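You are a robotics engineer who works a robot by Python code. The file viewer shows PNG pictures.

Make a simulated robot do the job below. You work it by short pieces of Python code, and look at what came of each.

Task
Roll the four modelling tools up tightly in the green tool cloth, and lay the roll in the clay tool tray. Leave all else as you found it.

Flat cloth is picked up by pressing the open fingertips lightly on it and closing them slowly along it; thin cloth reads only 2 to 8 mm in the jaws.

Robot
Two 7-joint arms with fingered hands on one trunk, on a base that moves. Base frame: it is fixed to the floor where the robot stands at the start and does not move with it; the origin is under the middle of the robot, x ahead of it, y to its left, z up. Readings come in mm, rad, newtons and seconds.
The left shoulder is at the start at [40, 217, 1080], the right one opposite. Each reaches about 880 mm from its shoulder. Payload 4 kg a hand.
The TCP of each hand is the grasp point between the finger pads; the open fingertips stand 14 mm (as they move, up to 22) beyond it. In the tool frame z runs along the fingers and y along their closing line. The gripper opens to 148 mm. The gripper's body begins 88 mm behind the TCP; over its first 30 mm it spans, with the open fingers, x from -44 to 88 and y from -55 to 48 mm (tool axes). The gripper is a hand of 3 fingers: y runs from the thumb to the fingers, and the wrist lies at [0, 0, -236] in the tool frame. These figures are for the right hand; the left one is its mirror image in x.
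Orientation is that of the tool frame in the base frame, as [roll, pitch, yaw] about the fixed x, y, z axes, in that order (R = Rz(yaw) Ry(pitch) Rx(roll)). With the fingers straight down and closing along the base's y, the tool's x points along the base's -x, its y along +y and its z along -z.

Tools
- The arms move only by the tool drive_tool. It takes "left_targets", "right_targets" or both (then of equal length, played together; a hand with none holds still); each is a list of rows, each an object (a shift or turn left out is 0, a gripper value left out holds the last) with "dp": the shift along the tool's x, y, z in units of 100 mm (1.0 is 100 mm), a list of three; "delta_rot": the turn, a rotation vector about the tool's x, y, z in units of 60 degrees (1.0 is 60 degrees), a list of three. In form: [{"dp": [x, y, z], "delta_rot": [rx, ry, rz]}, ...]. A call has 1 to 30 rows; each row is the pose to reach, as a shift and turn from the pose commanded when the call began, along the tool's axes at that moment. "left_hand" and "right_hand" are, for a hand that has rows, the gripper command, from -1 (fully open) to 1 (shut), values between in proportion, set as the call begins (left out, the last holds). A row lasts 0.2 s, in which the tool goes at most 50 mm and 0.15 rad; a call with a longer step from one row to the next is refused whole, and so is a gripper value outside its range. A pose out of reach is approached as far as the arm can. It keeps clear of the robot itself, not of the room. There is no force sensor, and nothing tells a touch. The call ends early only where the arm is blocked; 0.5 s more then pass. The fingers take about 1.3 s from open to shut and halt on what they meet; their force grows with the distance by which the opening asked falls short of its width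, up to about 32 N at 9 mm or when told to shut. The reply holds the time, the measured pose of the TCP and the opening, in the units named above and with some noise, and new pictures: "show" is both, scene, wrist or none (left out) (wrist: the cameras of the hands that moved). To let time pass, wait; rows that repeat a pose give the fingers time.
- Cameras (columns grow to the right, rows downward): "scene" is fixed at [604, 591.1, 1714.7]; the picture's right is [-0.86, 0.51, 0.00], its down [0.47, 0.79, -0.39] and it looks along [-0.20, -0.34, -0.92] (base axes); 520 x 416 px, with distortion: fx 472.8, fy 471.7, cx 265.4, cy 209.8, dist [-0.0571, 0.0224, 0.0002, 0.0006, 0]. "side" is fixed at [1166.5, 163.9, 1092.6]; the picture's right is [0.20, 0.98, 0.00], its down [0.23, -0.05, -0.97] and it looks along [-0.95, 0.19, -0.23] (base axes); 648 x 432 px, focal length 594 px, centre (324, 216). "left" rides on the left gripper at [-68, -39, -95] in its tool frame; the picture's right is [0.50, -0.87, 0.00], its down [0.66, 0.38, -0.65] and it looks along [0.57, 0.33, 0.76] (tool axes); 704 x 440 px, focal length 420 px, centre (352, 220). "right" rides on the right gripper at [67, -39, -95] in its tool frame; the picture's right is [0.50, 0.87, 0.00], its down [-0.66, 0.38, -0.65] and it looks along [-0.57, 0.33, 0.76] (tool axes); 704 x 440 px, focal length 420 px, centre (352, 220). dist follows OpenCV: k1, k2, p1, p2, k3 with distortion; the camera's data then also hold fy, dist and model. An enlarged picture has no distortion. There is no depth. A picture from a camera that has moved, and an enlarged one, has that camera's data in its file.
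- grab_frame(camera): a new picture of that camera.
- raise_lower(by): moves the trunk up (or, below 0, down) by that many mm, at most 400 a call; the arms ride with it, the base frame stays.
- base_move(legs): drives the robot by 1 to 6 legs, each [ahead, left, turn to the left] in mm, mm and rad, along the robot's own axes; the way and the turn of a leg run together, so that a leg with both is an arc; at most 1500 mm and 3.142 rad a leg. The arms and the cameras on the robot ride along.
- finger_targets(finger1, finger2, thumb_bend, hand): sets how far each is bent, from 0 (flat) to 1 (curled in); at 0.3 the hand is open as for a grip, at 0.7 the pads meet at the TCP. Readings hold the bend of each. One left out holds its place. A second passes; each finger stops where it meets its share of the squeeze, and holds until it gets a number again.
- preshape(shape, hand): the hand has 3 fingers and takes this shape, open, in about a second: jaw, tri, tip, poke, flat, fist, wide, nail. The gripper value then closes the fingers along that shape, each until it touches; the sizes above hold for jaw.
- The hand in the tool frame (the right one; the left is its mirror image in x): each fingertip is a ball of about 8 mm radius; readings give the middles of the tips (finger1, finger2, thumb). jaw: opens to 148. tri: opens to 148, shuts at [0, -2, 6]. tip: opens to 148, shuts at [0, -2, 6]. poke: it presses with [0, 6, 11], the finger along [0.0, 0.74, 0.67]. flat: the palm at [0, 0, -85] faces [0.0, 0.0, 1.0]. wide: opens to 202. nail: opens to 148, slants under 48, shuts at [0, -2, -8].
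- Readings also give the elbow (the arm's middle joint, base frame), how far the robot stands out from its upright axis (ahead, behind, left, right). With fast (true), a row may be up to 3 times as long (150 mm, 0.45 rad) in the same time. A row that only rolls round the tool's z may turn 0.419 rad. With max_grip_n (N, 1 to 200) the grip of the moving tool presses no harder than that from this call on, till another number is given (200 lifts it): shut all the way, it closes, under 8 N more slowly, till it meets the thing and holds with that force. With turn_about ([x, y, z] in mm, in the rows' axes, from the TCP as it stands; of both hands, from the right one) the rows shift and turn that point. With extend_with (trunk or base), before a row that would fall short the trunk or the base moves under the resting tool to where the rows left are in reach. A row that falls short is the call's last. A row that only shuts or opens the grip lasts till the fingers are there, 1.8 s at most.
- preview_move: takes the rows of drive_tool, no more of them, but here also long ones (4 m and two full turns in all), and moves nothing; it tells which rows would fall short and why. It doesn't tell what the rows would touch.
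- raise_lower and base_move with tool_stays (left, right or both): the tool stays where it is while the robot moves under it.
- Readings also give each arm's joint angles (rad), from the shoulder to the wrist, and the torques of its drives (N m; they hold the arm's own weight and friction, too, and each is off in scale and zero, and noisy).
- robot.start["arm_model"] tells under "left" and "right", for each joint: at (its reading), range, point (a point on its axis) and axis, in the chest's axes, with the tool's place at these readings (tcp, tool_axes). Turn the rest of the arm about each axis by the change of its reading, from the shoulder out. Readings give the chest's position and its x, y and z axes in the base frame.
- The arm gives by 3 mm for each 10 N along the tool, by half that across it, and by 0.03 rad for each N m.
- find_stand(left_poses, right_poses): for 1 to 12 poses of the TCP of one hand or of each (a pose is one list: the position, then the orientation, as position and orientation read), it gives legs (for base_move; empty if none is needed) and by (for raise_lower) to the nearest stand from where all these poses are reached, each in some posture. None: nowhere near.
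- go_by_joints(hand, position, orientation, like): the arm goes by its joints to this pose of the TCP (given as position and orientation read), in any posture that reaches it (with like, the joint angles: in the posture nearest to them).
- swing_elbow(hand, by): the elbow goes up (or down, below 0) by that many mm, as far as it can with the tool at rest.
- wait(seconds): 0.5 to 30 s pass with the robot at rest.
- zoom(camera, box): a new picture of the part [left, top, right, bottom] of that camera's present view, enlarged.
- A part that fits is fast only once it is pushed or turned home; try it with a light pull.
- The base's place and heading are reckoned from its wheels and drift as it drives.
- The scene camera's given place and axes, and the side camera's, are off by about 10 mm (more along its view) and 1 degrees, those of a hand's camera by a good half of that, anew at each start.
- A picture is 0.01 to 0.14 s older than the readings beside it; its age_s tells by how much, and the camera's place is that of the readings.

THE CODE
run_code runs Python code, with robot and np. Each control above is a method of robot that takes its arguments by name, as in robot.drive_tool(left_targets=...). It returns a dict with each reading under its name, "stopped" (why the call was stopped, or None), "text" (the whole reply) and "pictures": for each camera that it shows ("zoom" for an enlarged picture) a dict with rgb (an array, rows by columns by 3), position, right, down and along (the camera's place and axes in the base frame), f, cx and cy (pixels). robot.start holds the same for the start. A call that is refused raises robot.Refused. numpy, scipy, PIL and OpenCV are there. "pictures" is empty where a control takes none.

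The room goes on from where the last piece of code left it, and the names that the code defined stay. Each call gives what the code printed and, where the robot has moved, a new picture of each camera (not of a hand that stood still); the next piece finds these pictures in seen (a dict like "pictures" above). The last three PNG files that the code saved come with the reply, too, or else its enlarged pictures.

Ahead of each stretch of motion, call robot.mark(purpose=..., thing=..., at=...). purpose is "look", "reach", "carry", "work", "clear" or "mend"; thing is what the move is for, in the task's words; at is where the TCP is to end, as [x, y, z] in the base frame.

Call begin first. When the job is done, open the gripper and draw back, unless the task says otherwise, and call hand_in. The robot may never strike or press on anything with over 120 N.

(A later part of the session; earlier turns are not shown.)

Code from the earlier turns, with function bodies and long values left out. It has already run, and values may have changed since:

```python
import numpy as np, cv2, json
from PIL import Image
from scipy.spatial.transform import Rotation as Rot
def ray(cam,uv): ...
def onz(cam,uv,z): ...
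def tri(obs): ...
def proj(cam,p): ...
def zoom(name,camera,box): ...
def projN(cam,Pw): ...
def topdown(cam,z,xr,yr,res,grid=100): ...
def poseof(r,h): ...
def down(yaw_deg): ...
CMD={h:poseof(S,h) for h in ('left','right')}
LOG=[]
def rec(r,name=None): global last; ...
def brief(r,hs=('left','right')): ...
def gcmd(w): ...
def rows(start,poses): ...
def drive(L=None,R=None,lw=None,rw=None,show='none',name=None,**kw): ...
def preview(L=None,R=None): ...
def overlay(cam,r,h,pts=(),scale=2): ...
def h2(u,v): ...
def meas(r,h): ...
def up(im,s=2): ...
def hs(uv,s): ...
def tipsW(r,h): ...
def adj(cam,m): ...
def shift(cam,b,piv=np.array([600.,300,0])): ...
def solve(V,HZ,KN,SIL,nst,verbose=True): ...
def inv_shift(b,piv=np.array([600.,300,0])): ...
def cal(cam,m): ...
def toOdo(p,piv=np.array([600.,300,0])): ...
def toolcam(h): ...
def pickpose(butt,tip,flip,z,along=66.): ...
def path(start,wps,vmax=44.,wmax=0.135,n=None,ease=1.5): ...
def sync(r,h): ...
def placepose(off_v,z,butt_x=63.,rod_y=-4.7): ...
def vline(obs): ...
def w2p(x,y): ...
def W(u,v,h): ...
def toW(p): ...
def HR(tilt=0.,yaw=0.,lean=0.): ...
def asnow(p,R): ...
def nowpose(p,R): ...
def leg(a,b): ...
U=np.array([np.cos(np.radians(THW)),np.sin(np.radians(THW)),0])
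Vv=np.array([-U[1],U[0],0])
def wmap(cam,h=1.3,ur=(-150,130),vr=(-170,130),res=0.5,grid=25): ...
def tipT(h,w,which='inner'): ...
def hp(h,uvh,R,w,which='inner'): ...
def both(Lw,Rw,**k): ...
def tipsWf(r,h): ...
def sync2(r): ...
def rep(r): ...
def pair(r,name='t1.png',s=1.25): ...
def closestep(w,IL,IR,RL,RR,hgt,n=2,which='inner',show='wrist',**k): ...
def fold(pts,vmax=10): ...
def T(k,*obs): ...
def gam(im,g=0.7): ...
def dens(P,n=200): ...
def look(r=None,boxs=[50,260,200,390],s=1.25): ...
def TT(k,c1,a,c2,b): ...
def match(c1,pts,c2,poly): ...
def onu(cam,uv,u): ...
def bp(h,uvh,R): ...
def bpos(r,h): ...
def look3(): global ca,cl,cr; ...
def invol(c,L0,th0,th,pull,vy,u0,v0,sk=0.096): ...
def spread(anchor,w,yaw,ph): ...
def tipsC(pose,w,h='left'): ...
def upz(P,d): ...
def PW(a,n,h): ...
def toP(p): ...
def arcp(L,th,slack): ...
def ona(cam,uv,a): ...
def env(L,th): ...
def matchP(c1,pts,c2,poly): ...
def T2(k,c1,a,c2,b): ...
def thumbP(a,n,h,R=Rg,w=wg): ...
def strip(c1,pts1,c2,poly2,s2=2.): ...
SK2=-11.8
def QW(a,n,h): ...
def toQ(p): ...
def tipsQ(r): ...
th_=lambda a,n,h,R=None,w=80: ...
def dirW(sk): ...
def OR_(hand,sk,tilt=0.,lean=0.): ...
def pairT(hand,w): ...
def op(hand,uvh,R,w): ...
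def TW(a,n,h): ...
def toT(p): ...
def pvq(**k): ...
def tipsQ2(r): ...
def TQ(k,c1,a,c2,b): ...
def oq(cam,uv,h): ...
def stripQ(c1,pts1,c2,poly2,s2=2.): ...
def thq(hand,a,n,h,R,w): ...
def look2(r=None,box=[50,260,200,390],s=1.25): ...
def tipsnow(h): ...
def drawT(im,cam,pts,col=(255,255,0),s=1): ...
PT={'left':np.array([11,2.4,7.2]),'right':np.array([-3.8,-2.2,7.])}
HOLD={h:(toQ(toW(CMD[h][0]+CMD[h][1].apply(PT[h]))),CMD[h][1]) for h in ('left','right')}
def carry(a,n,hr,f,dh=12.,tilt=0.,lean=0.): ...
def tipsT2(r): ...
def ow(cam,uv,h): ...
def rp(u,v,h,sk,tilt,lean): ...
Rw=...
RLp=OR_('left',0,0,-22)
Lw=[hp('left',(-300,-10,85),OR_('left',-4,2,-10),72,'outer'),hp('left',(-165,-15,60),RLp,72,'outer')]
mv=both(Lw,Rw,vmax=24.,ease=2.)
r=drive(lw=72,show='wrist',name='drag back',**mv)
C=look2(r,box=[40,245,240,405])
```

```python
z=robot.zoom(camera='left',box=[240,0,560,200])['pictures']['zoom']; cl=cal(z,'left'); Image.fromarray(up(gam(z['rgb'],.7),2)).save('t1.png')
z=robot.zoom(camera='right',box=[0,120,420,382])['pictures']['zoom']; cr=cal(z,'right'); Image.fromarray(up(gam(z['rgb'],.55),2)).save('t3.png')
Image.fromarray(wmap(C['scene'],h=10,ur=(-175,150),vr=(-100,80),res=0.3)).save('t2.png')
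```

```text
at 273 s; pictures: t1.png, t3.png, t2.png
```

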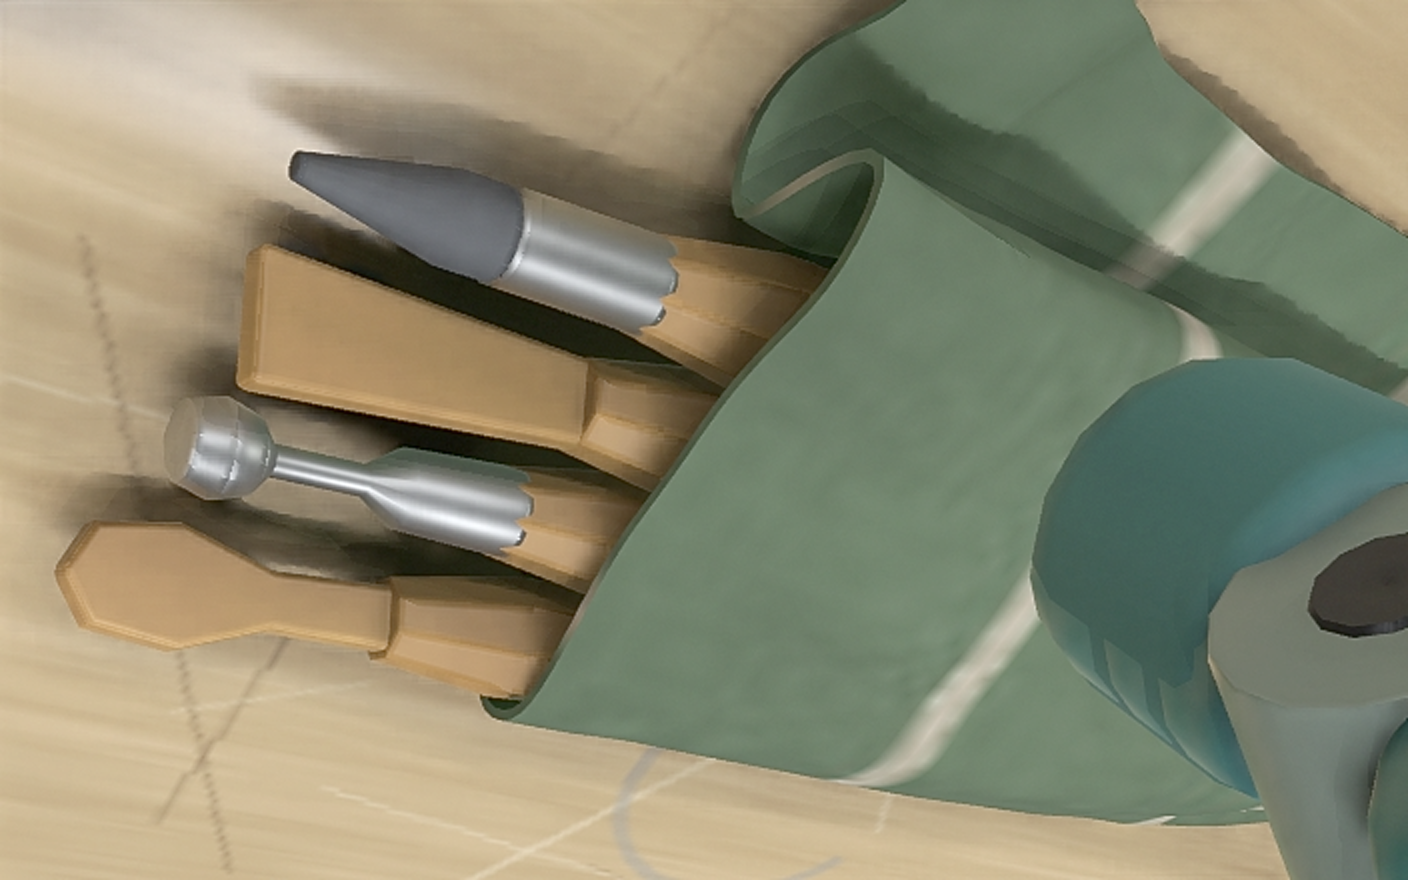

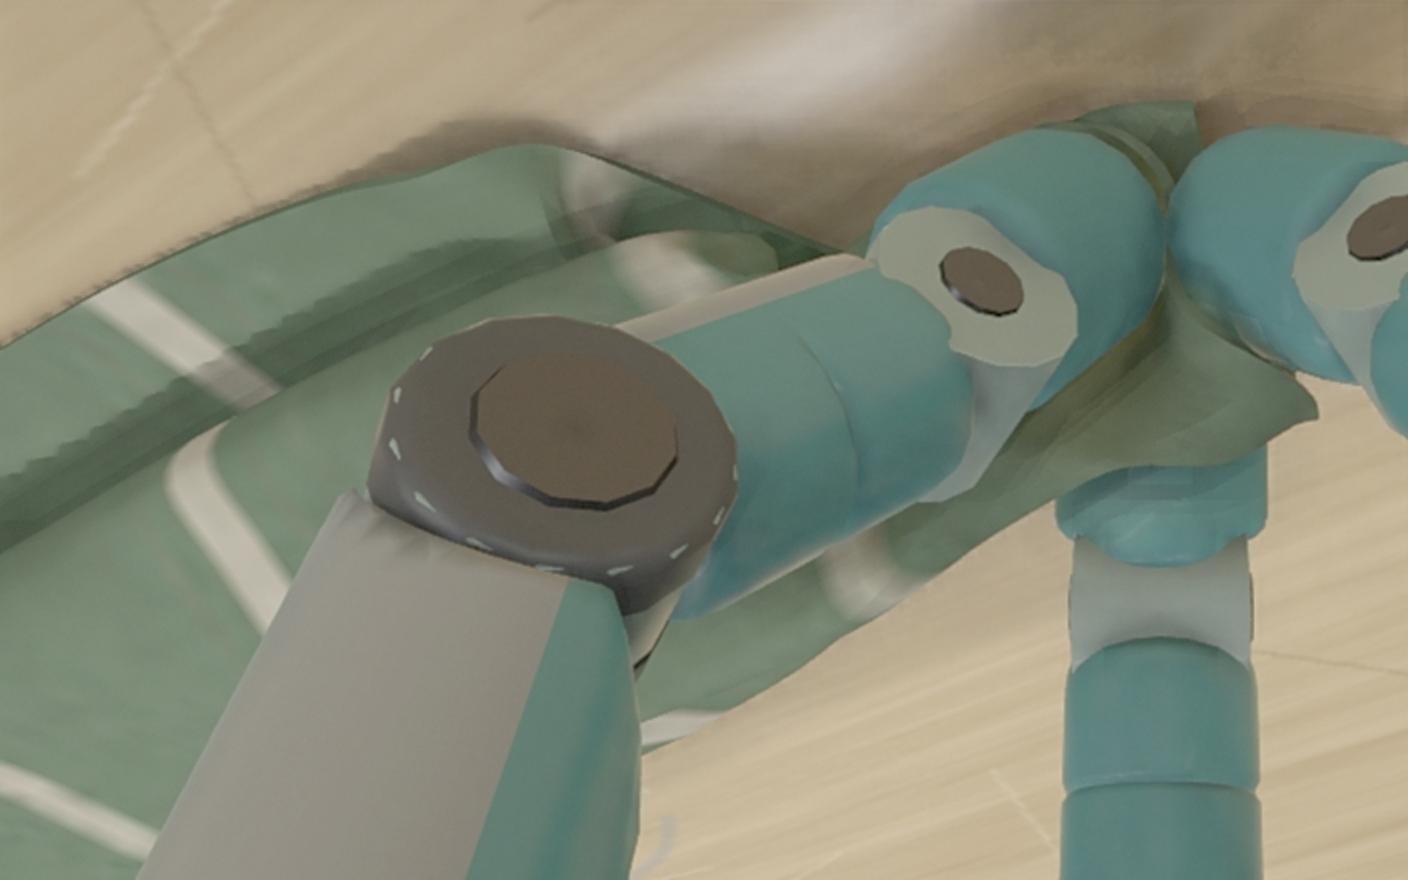

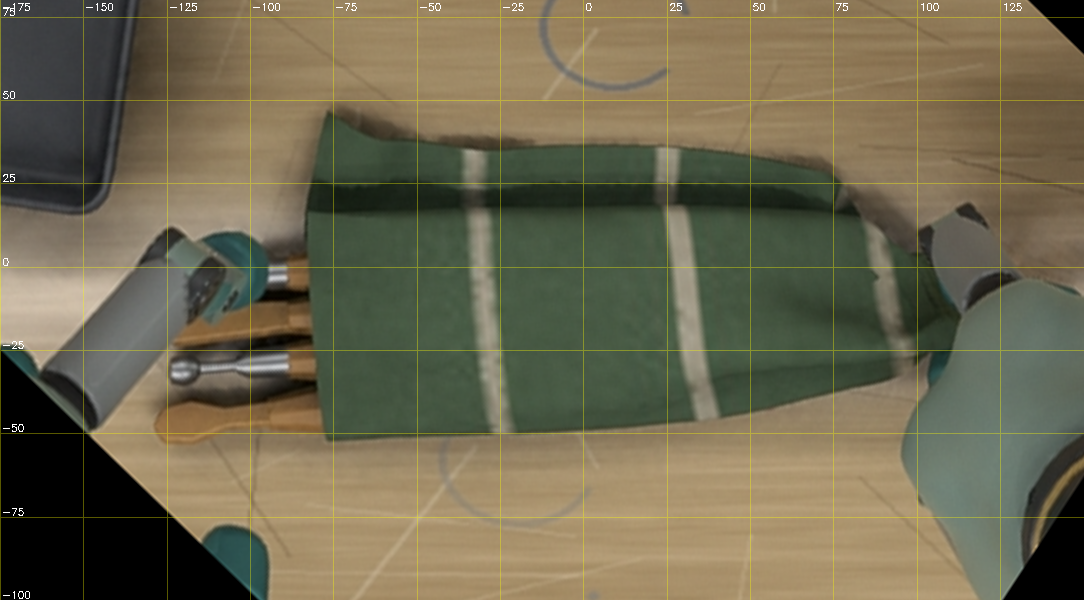

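```python
pr,Rr=CMD['right']
Rw=[(pr+np.array([0,0,1.]),Rr,1.),(pr+np.array([0,0,14.])+U*3,Rr,8.),op('right',(128,-12,52),OR_('right',3),60)]
RLp=OR_('left',3.5,0,-35)
Lw=[hp('left',(-150,-46,26),RLp,72,'outer')]
mv=both(Lw,Rw,vmax=16.,wmax=.08)
print(len(mv['L']),pvq(**mv))
r=drive(rw=60,show='wrist',name='release right end',**mv)
print({h:tipsWf(r,h).round(1).tolist() for h in ('left','right')})
C=look2(r,box=[40,245,240,405])
z=robot.zoom(camera='left',box=[200,0,600,250])['pictures']['zoom']; cl=cal(z,'left'); Image.fromarray(up(gam(z['rgb'],.6),2)).save('t3.png')
```

```text
7 every row is in reach
{'left': [[-149.8, -47.2, 25.3], [-93.0, -82.1, 63.4], [-97.8, -6.0, 63.0]], 'right': [[185.6, -8.6, 51.1], [130.7, -43.8, 51.0], [127.2, 21.6, 50.8]]}
at 275 s; pictures: scene, right, left, side, t1.png, t2.png, t3.png
```

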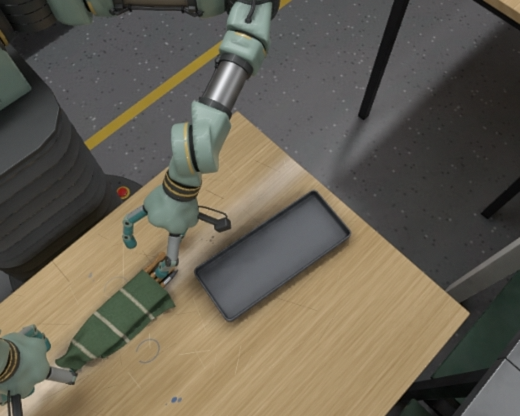

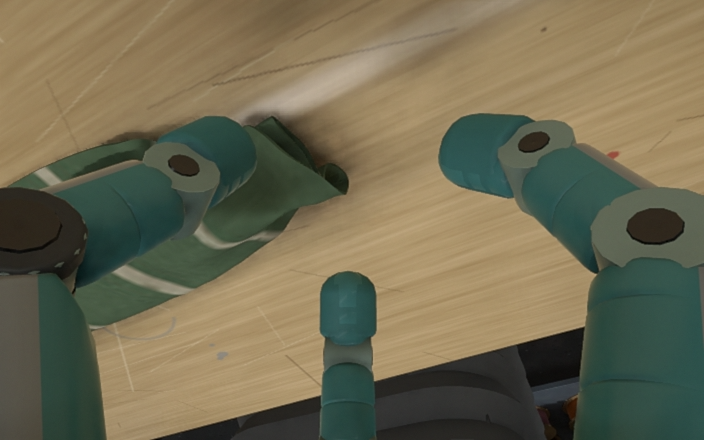

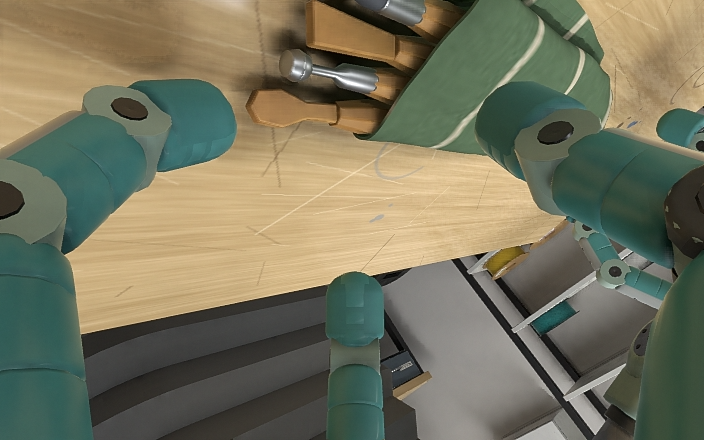

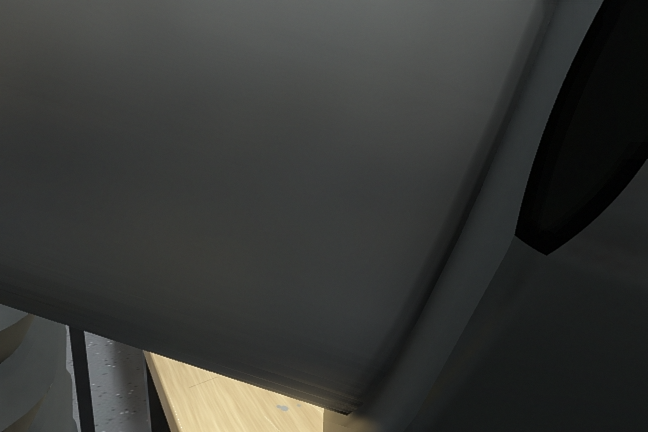

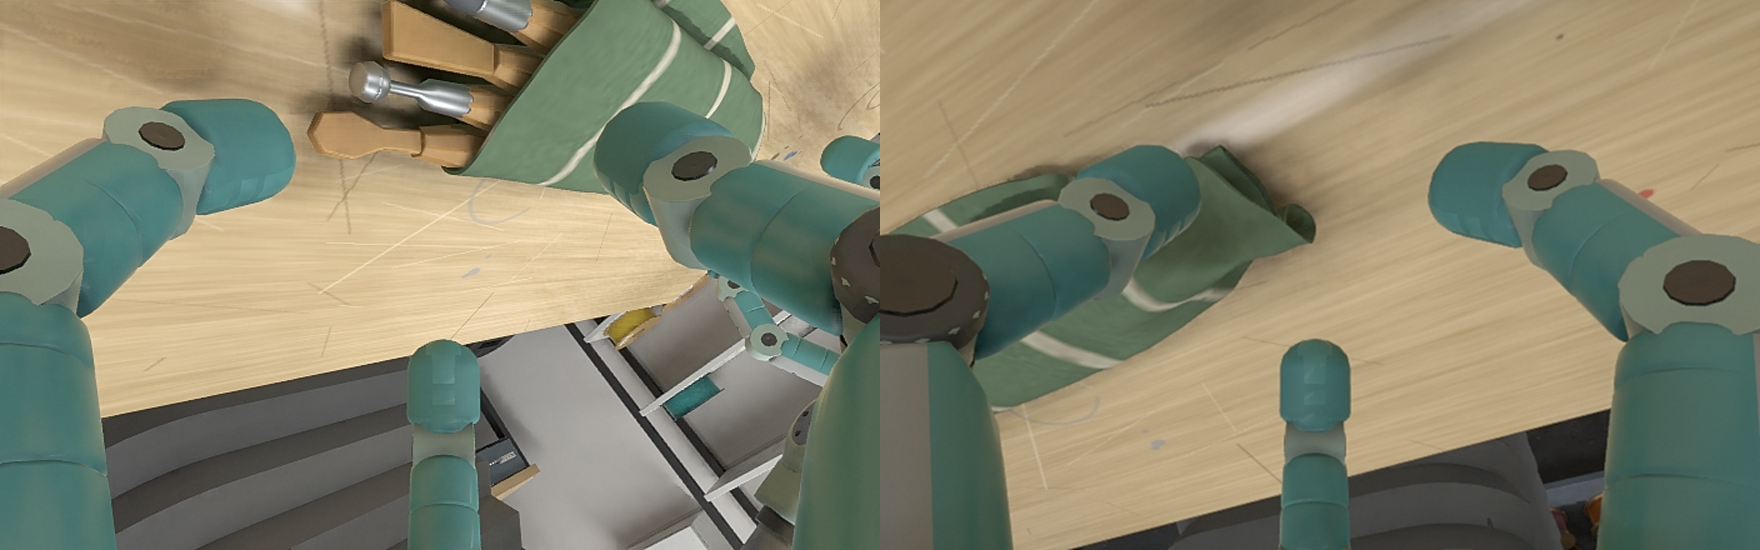

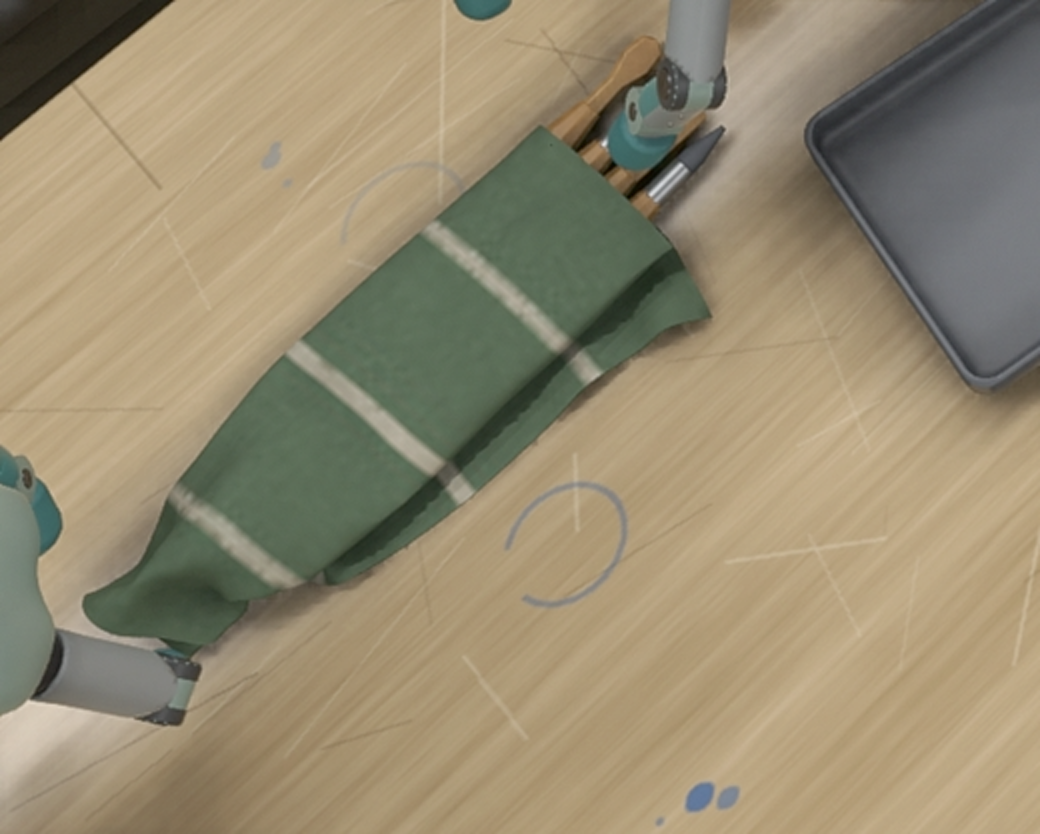

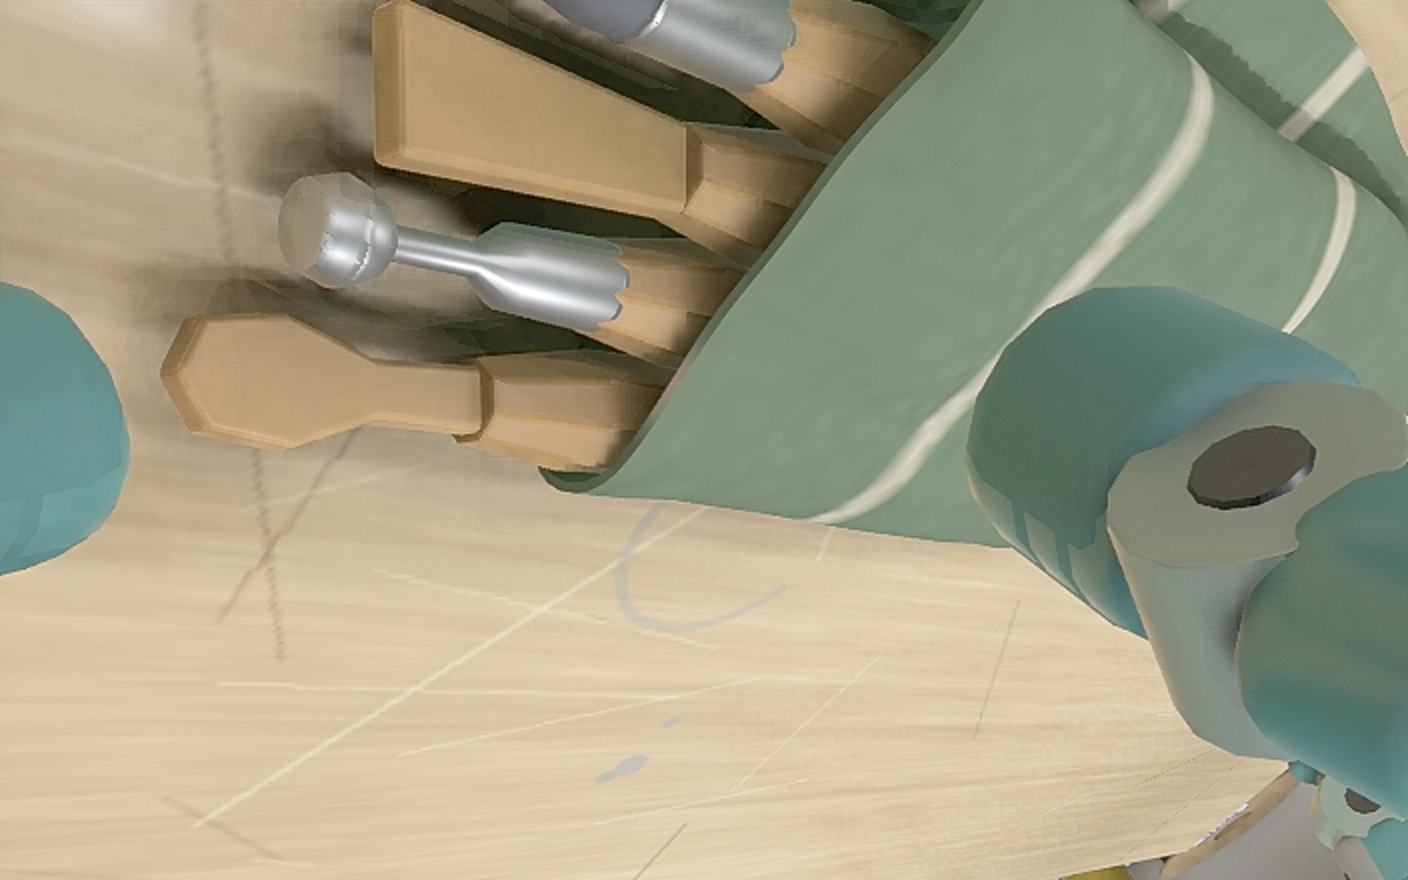

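```python
S_=C['scene']
print('hem',[ow(S_,h2(*q),3) for q in ((710,317),(660,338),(600,380),(540,432),(470,498),(400,553),(335,584))])
print('apex',[ow(S_,h2(*q),19) for q in ((668,248),(556,348),(440,466),(380,518),(320,567))])
print('front',[ow(S_,h2(*q),9) for q in ((541,125),(428,226),(290,346),(172,487),(140,565))])
print('right end',[ow(S_,h2(*q),10) for q in ((84,603),(160,640),(190,655),(247,602))])
print('tips',[ow(C['left'],q,8.5) for q in ((246,107),(279,64),(306,25))], [ow(S_,h2(*q),8.5) for q in ((655,40),(724,128))])
```

```text
hem [[-76.5, 44.6, 3.0], [-58.8, 37.9, 3.0], [-33.9, 34.6, 3.0], [-7.2, 34.1, 3.0], [24.5, 34.9, 3.0], [53.3, 32.8, 3.0], [75.6, 25.5, 3.0]]
apex [[-81.5, 19.6, 19.0], [-30.5, 19.7, 19.0], [23.6, 23.8, 19.0], [48.9, 23.4, 19.0], [73.3, 22.2, 19.0]]
front [[-77.3, -51.8, 9.0], [-24.2, -50.5, 9.0], [37.5, -49.9, 9.0], [96.0, -38.5, 9.0], [119.0, -24.5, 9.0]]
right end [[139.6, -27.1, 10.0], [128.0, 1.0, 10.0], [123.5, 12.1, 10.0], [99.5, 11.4, 10.0]]
tips [[-128.7, -48.5, 8.5], [-125.3, -32.0, 8.5], [-123.3, -18.7, 8.5]] [[-128.5, -48.2, 8.5], [-125.1, -4.0, 8.5]]
at 275 s; pictures: none, as the robot has not moved
```

```python
wS=27
RL7=OR_('left',1,7); RR7=OR_('right',1,7)
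Lw=[hp('left',(-75,15,52),OR_('left',2,5,-8),wS,'inner'),hp('left',(-58,30.5,36),RL7,wS,'inner'),hp('left',(-58,29.5,7.5),RL7,wS,'inner')+(9.,)]
Rw=[hp('right',(70,20,50),OR_('right',2,5,0),wS,'inner'),hp('right',(52,29.5,36),RR7,wS,'inner'),hp('right',(52,28,8.0),RR7,wS,'inner')+(9.,)]
mv=both(Lw,Rw,vmax=30.,wmax=.13)
print(len(mv['L']),pvq(**mv))
for a,b in zip(mv['L'],mv['R']): print([toW(a[0]+a[1].apply(tipT('left',wS,k))).round(0).tolist() for k in ('outer','inner')],toW(b[0]+b[1].apply(tipT('right',wS,'inner'))).round(0))
```

```text
10 every row is in reach
[[-130.0, -37.0, 40.0], [-102.0, -54.0, 57.0]] [131. -25.  52.]
[[-126.0, -17.0, 43.0], [-96.0, -34.0, 56.0]] [114. -11.  51.]
[[-120.0, 3.0, 45.0], [-89.0, -14.0, 55.0]] [95.  4. 51.]
[[-113.0, 21.0, 47.0], [-81.0, 4.0, 53.0]] [75. 17. 50.]
[[-103.0, 38.0, 48.0], [-70.0, 21.0, 50.0]] [56. 28. 42.]
[[-91.0, 48.0, 37.0], [-58.0, 30.0, 35.0]] [52. 29. 31.]
[[-90.0, 48.0, 29.0], [-58.0, 30.0, 26.0]] [52. 29. 24.]
[[-90.0, 48.0, 20.0], [-58.0, 30.0, 18.0]] [52. 29. 17.]
[[-91.0, 48.0, 13.0], [-58.0, 30.0, 10.0]] [52. 28. 10.]
[[-91.0, 47.0, 10.0], [-58.0, 30.0, 8.0]] [52. 28.  8.]
at 275 s; pictures: scene, side
```

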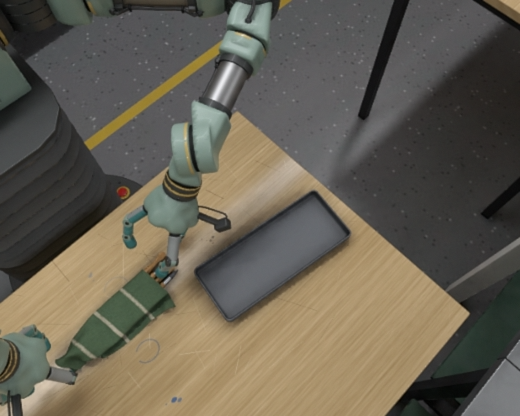

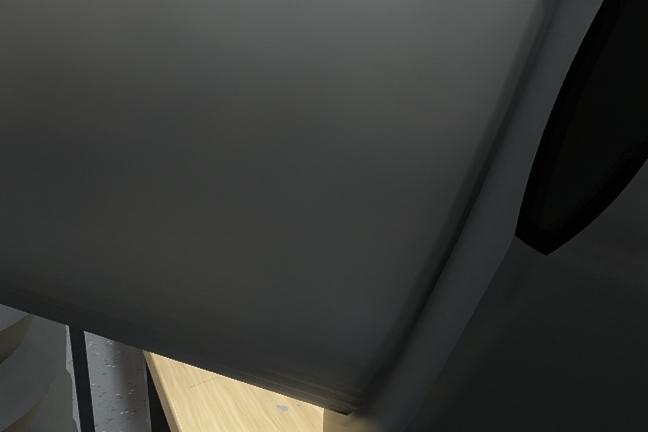

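```python
robot.mark(purpose='mend',thing='tail of the green tool cloth',at=[float(x) for x in mv['L'][-1][0]])
r=drive(lw=wS,rw=wS,max_grip_n=200,show='wrist',name='tips on strip',**mv)
def tw2(r): return {h:tipsWf(r,h).round(1).tolist() for h in ('left','right')}
print(tw2(r))
C=look2(r,box=[40,245,240,405])
```

```text
{'left': [[-88.0, 46.4, 11.7], [-58.0, 29.3, 10.0], [-57.5, 65.7, 13.8]], 'right': [[83.4, 46.2, 11.9], [51.3, 28.6, 10.5], [51.1, 64.3, 13.8]]}
at 277 s; pictures: scene, right, left, side, t1.png, t2.png
```

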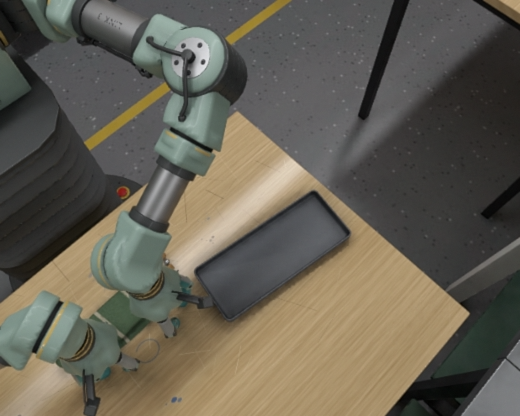

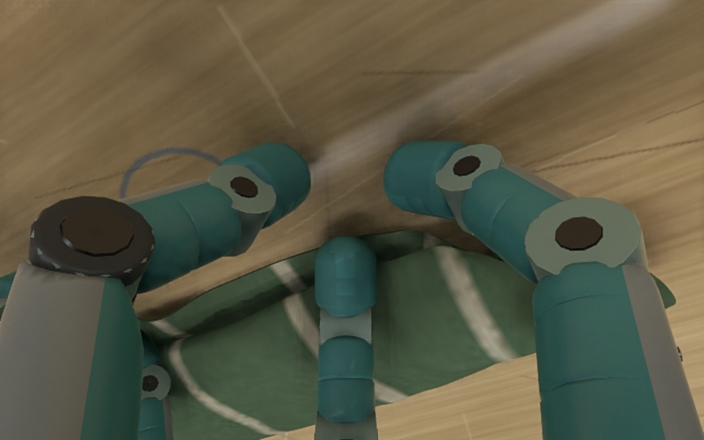

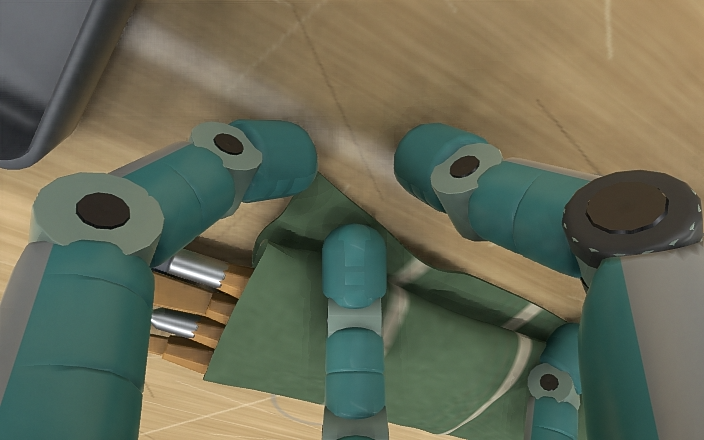

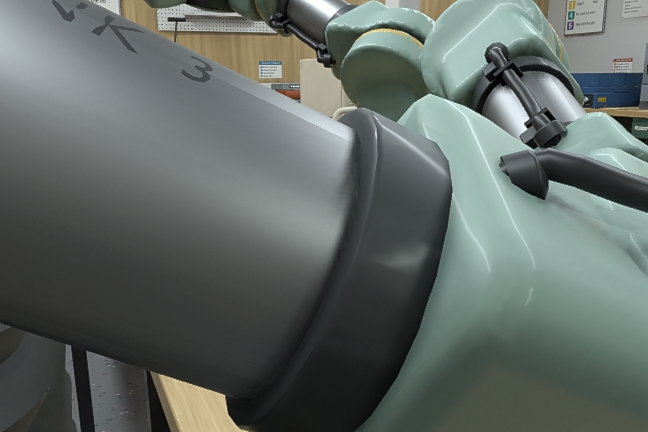

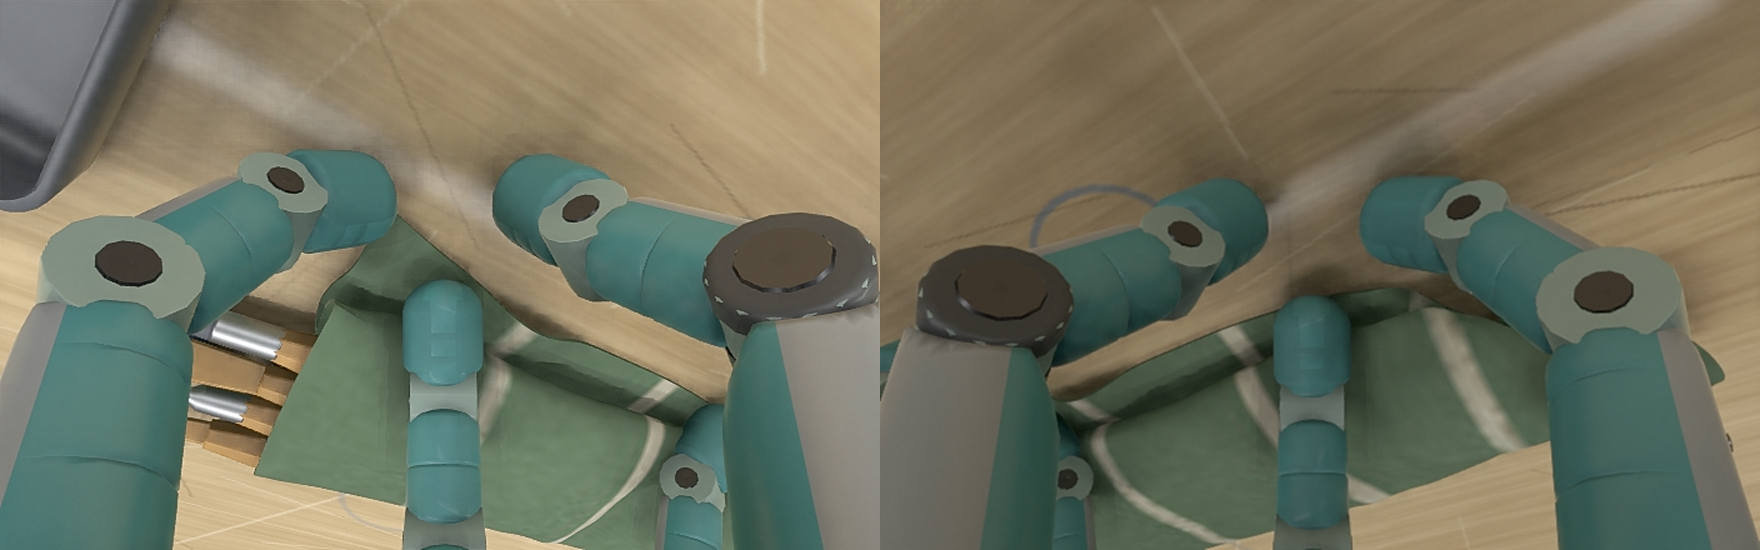

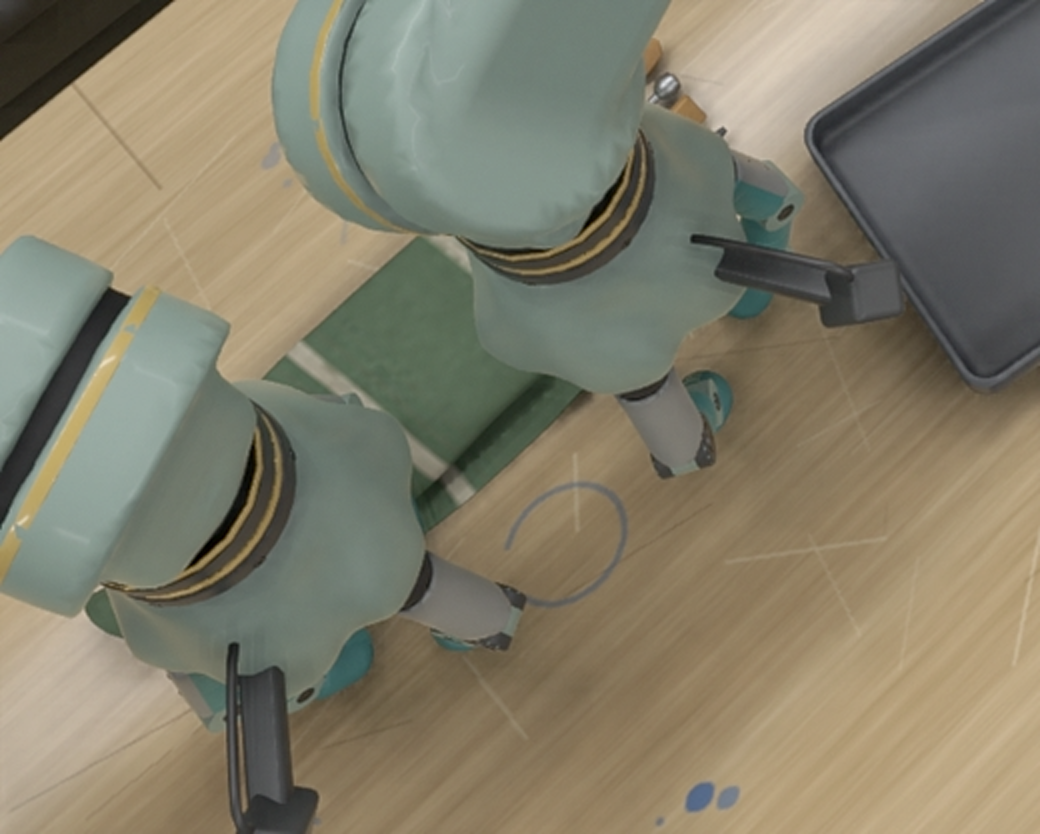

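```python
mv=both([(CMD['left'][0]+Vv*55,CMD['left'][1])],[(CMD['right'][0]+Vv*55+U*3,CMD['right'][1])],vmax=14.)
r=drive(show='wrist',name='draw tail out',**mv)
print(tw2(r))
C=look2(r,box=[40,245,240,405])
```

```text
{'left': [[-87.5, 98.2, 13.2], [-56.8, 80.1, 10.6], [-57.0, 117.6, 15.3]], 'right': [[84.3, 100.9, 13.2], [53.9, 81.0, 10.2], [53.3, 118.7, 14.7]]}
at 279 s; pictures: scene, right, left, side, t1.png, t2.png
```

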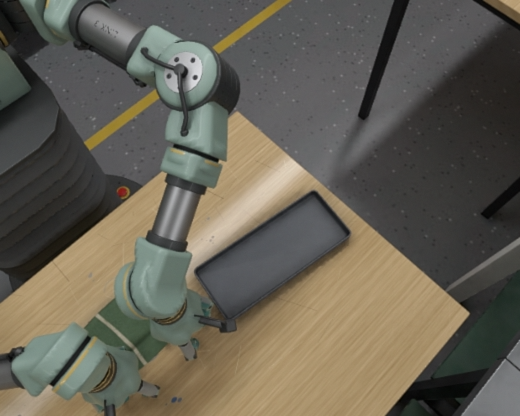

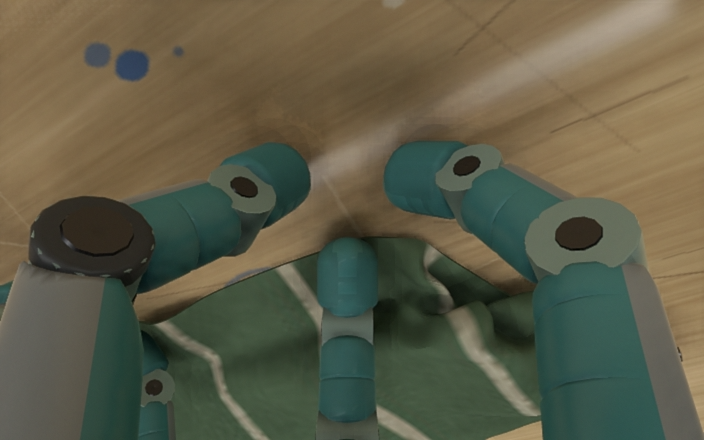

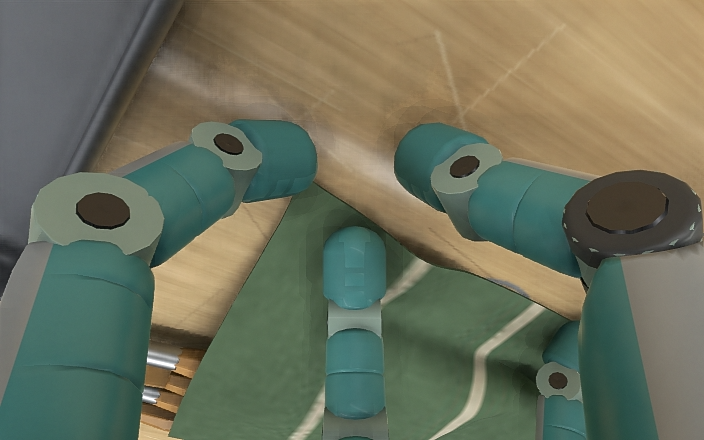

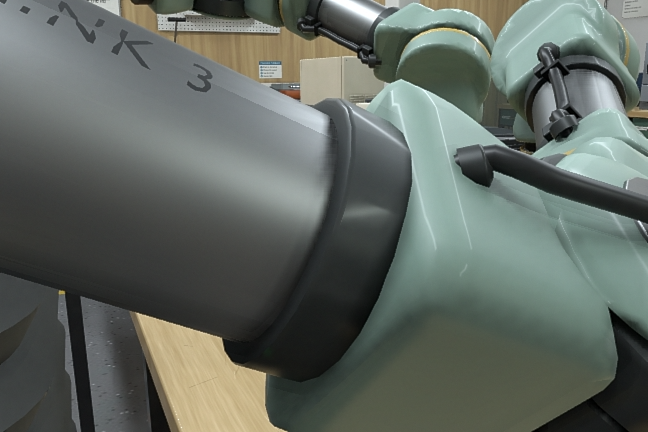

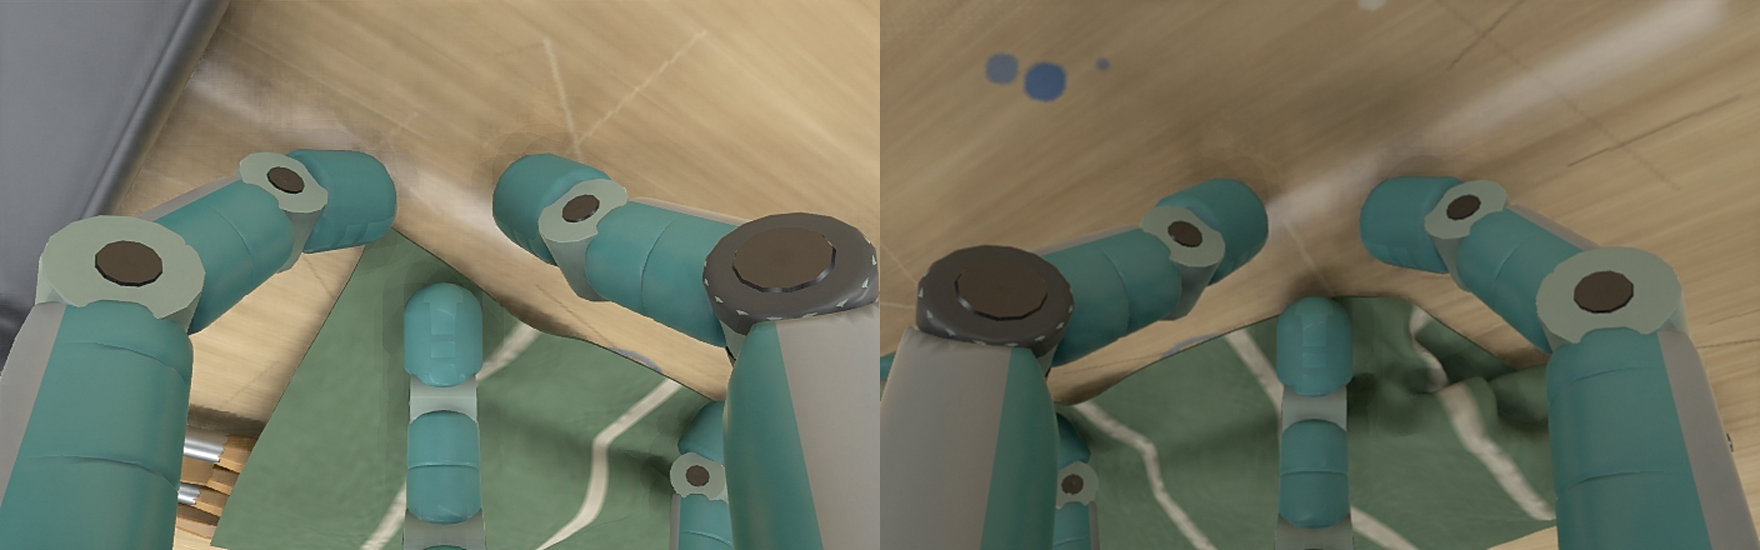

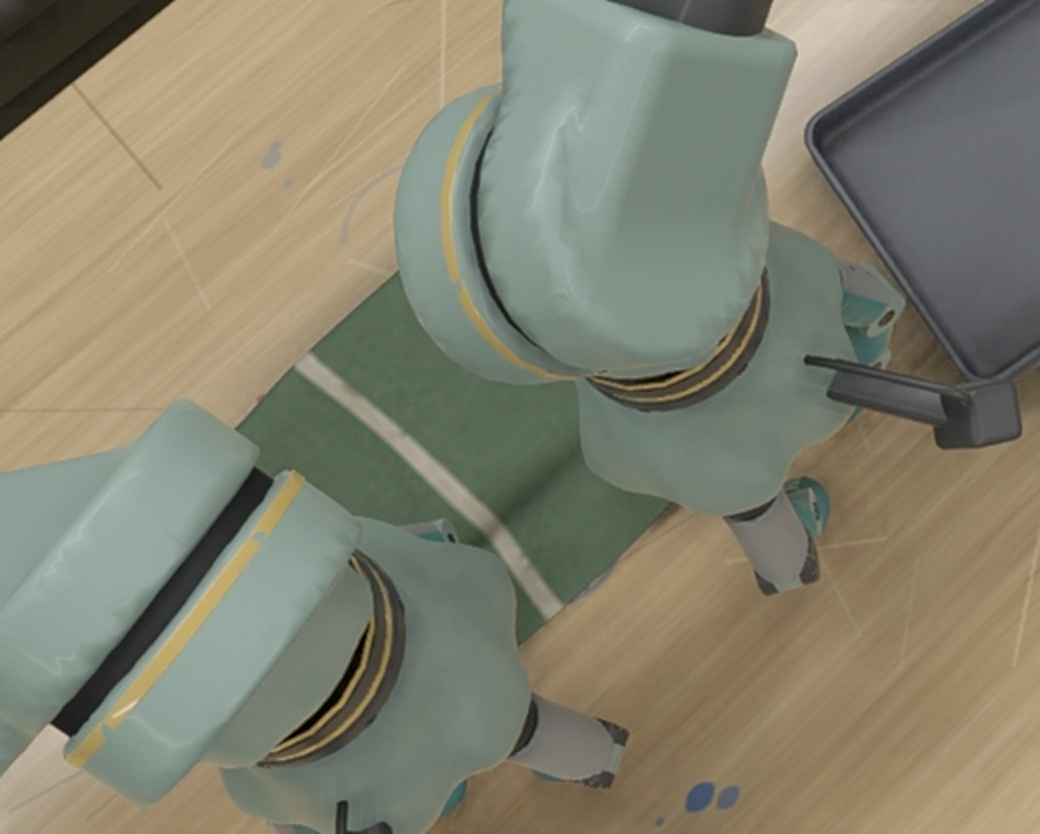

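```python
RL0=OR_('left',1,0); RR0=OR_('right',1,0)
Lw=[hp('left',(-57,76,17),RL7,wS,'inner'),hp('left',(-57,52,17),OR_('left',1,2),wS,'inner'),hp('left',(-57,47,8.2),RL0,wS,'inner')+(6.,)]
Rw=[hp('right',(54,76,17),RR7,wS,'inner'),hp('right',(53,50,17),OR_('right',1,2),wS,'inner'),hp('right',(53,44.5,8.4),RR0,wS,'inner')+(6.,)]
mv=both(Lw,Rw,vmax=13.)
r=drive(name='press tail',**mv); print(tw2(r))
n_=7
r=drive(L=[CMD['left']]*n_,R=[CMD['right']]*n_,lw=0,rw=0,max_grip_n=14,show='wrist',name='pinch tail')
print(tw2(r),r['left_grip_width'],r['right_grip_width'])
C=look2(r,box=[40,245,240,405])
```

```text
{'left': [[-86.5, 63.7, 10.8], [-55.9, 46.2, 10.7], [-56.1, 83.1, 10.6]], 'right': [[84.9, 63.5, 11.3], [54.1, 45.8, 12.1], [54.0, 81.4, 10.6]]}
{'left': [[-73.7, 61.7, 9.7], [-62.9, 58.1, 11.9], [-62.6, 69.9, 10.2]], 'right': [[67.6, 63.1, 12.4], [58.7, 55.1, 11.4], [61.6, 67.7, 11.9]]} 0.1 0.0
at 283 s; pictures: scene, right, left, side, t1.png, t2.png
```

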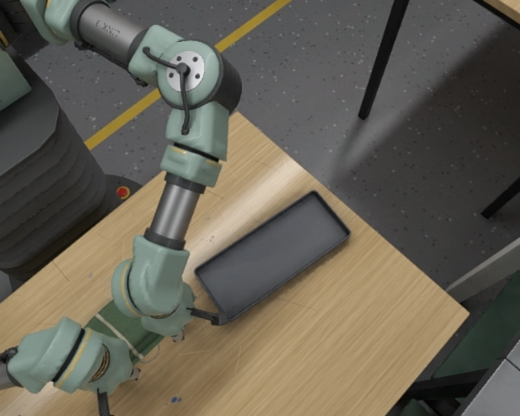

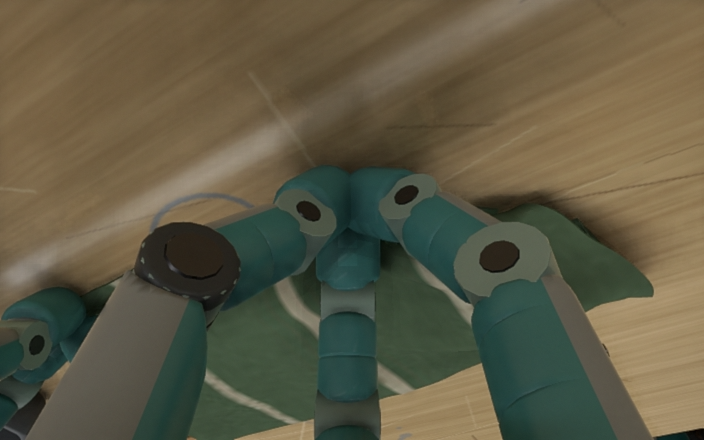

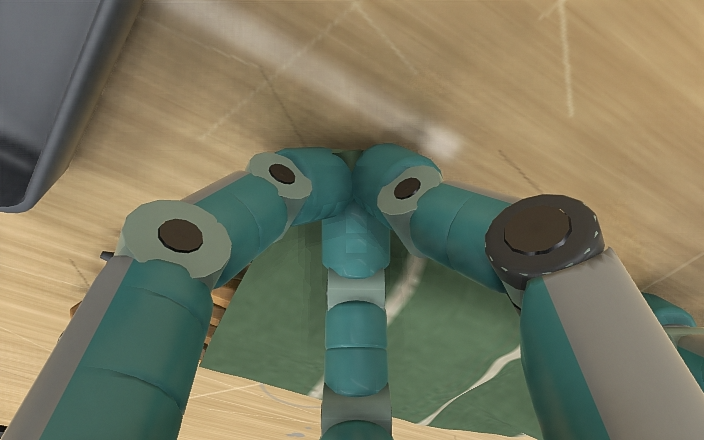

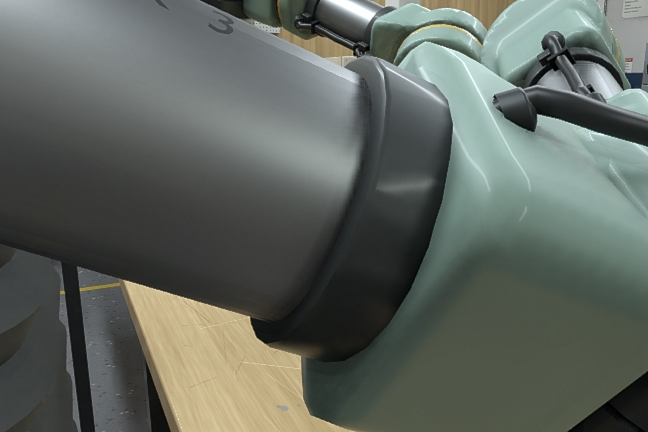

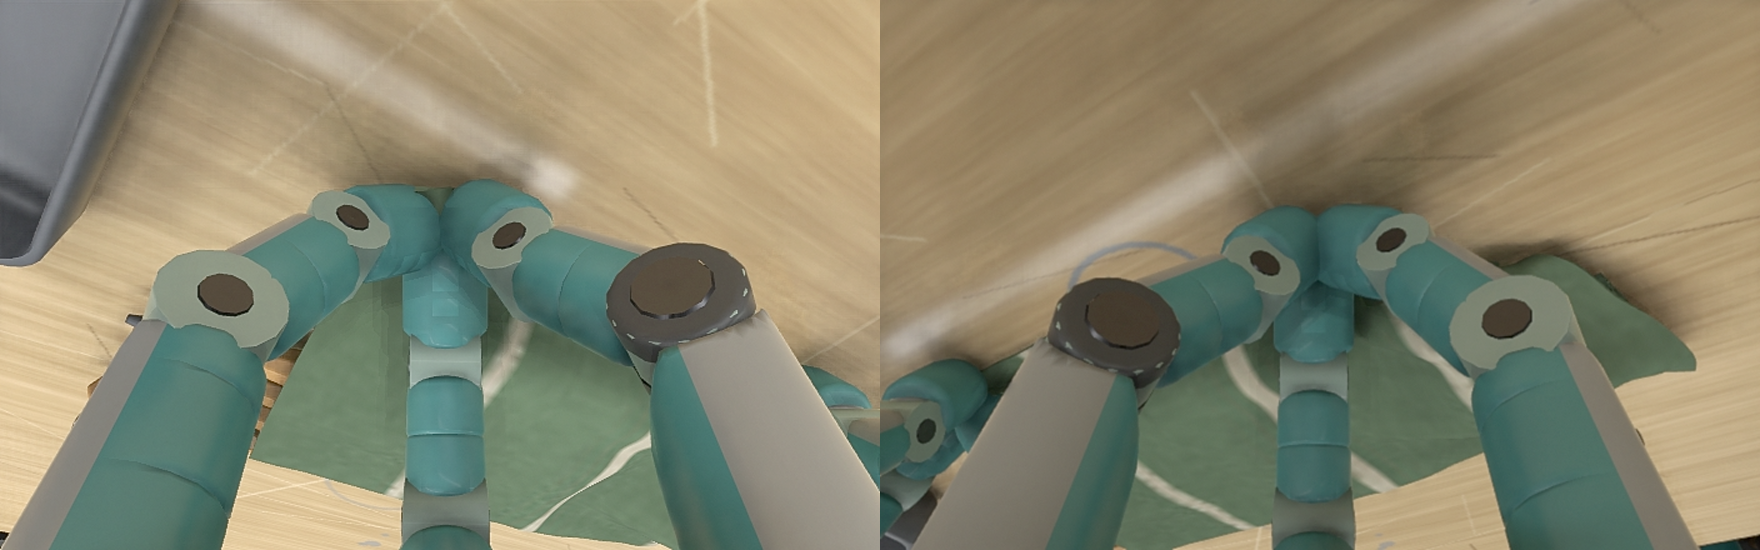

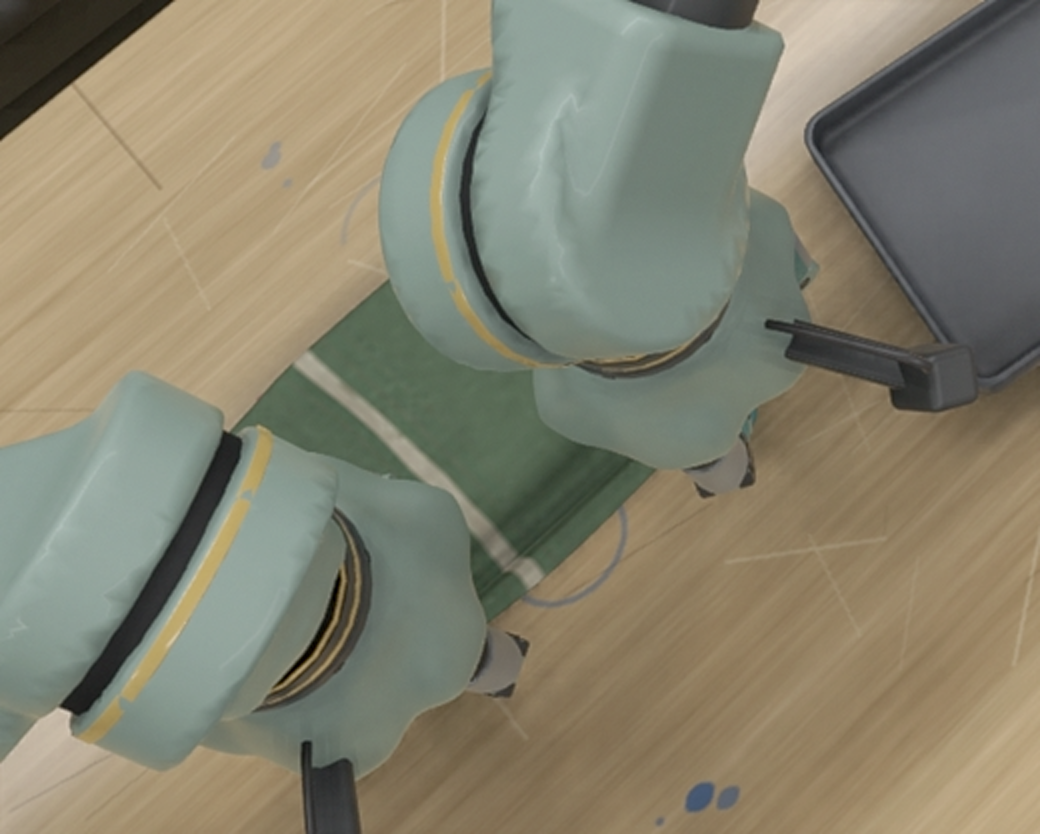

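```python
d_=np.array([0,0,32.])-Vv*16
mv=both([(CMD['left'][0]+d_+U*3,CMD['left'][1])],[(CMD['right'][0]+d_-U*1,CMD['right'][1])],vmax=10.)
r=drive(show='wrist',name='lift tail',**mv)
print(tw2(r))
C=look2(r,box=[40,245,240,405])
```

```text
{'left': [[-70.8, 44.3, 39.5], [-60.5, 42.5, 40.6], [-62.3, 53.5, 38.7]], 'right': [[68.5, 44.1, 39.1], [57.0, 39.4, 38.6], [60.7, 50.7, 39.2]]}
at 285 s; pictures: scene, right, left, side, t1.png, t2.png
```

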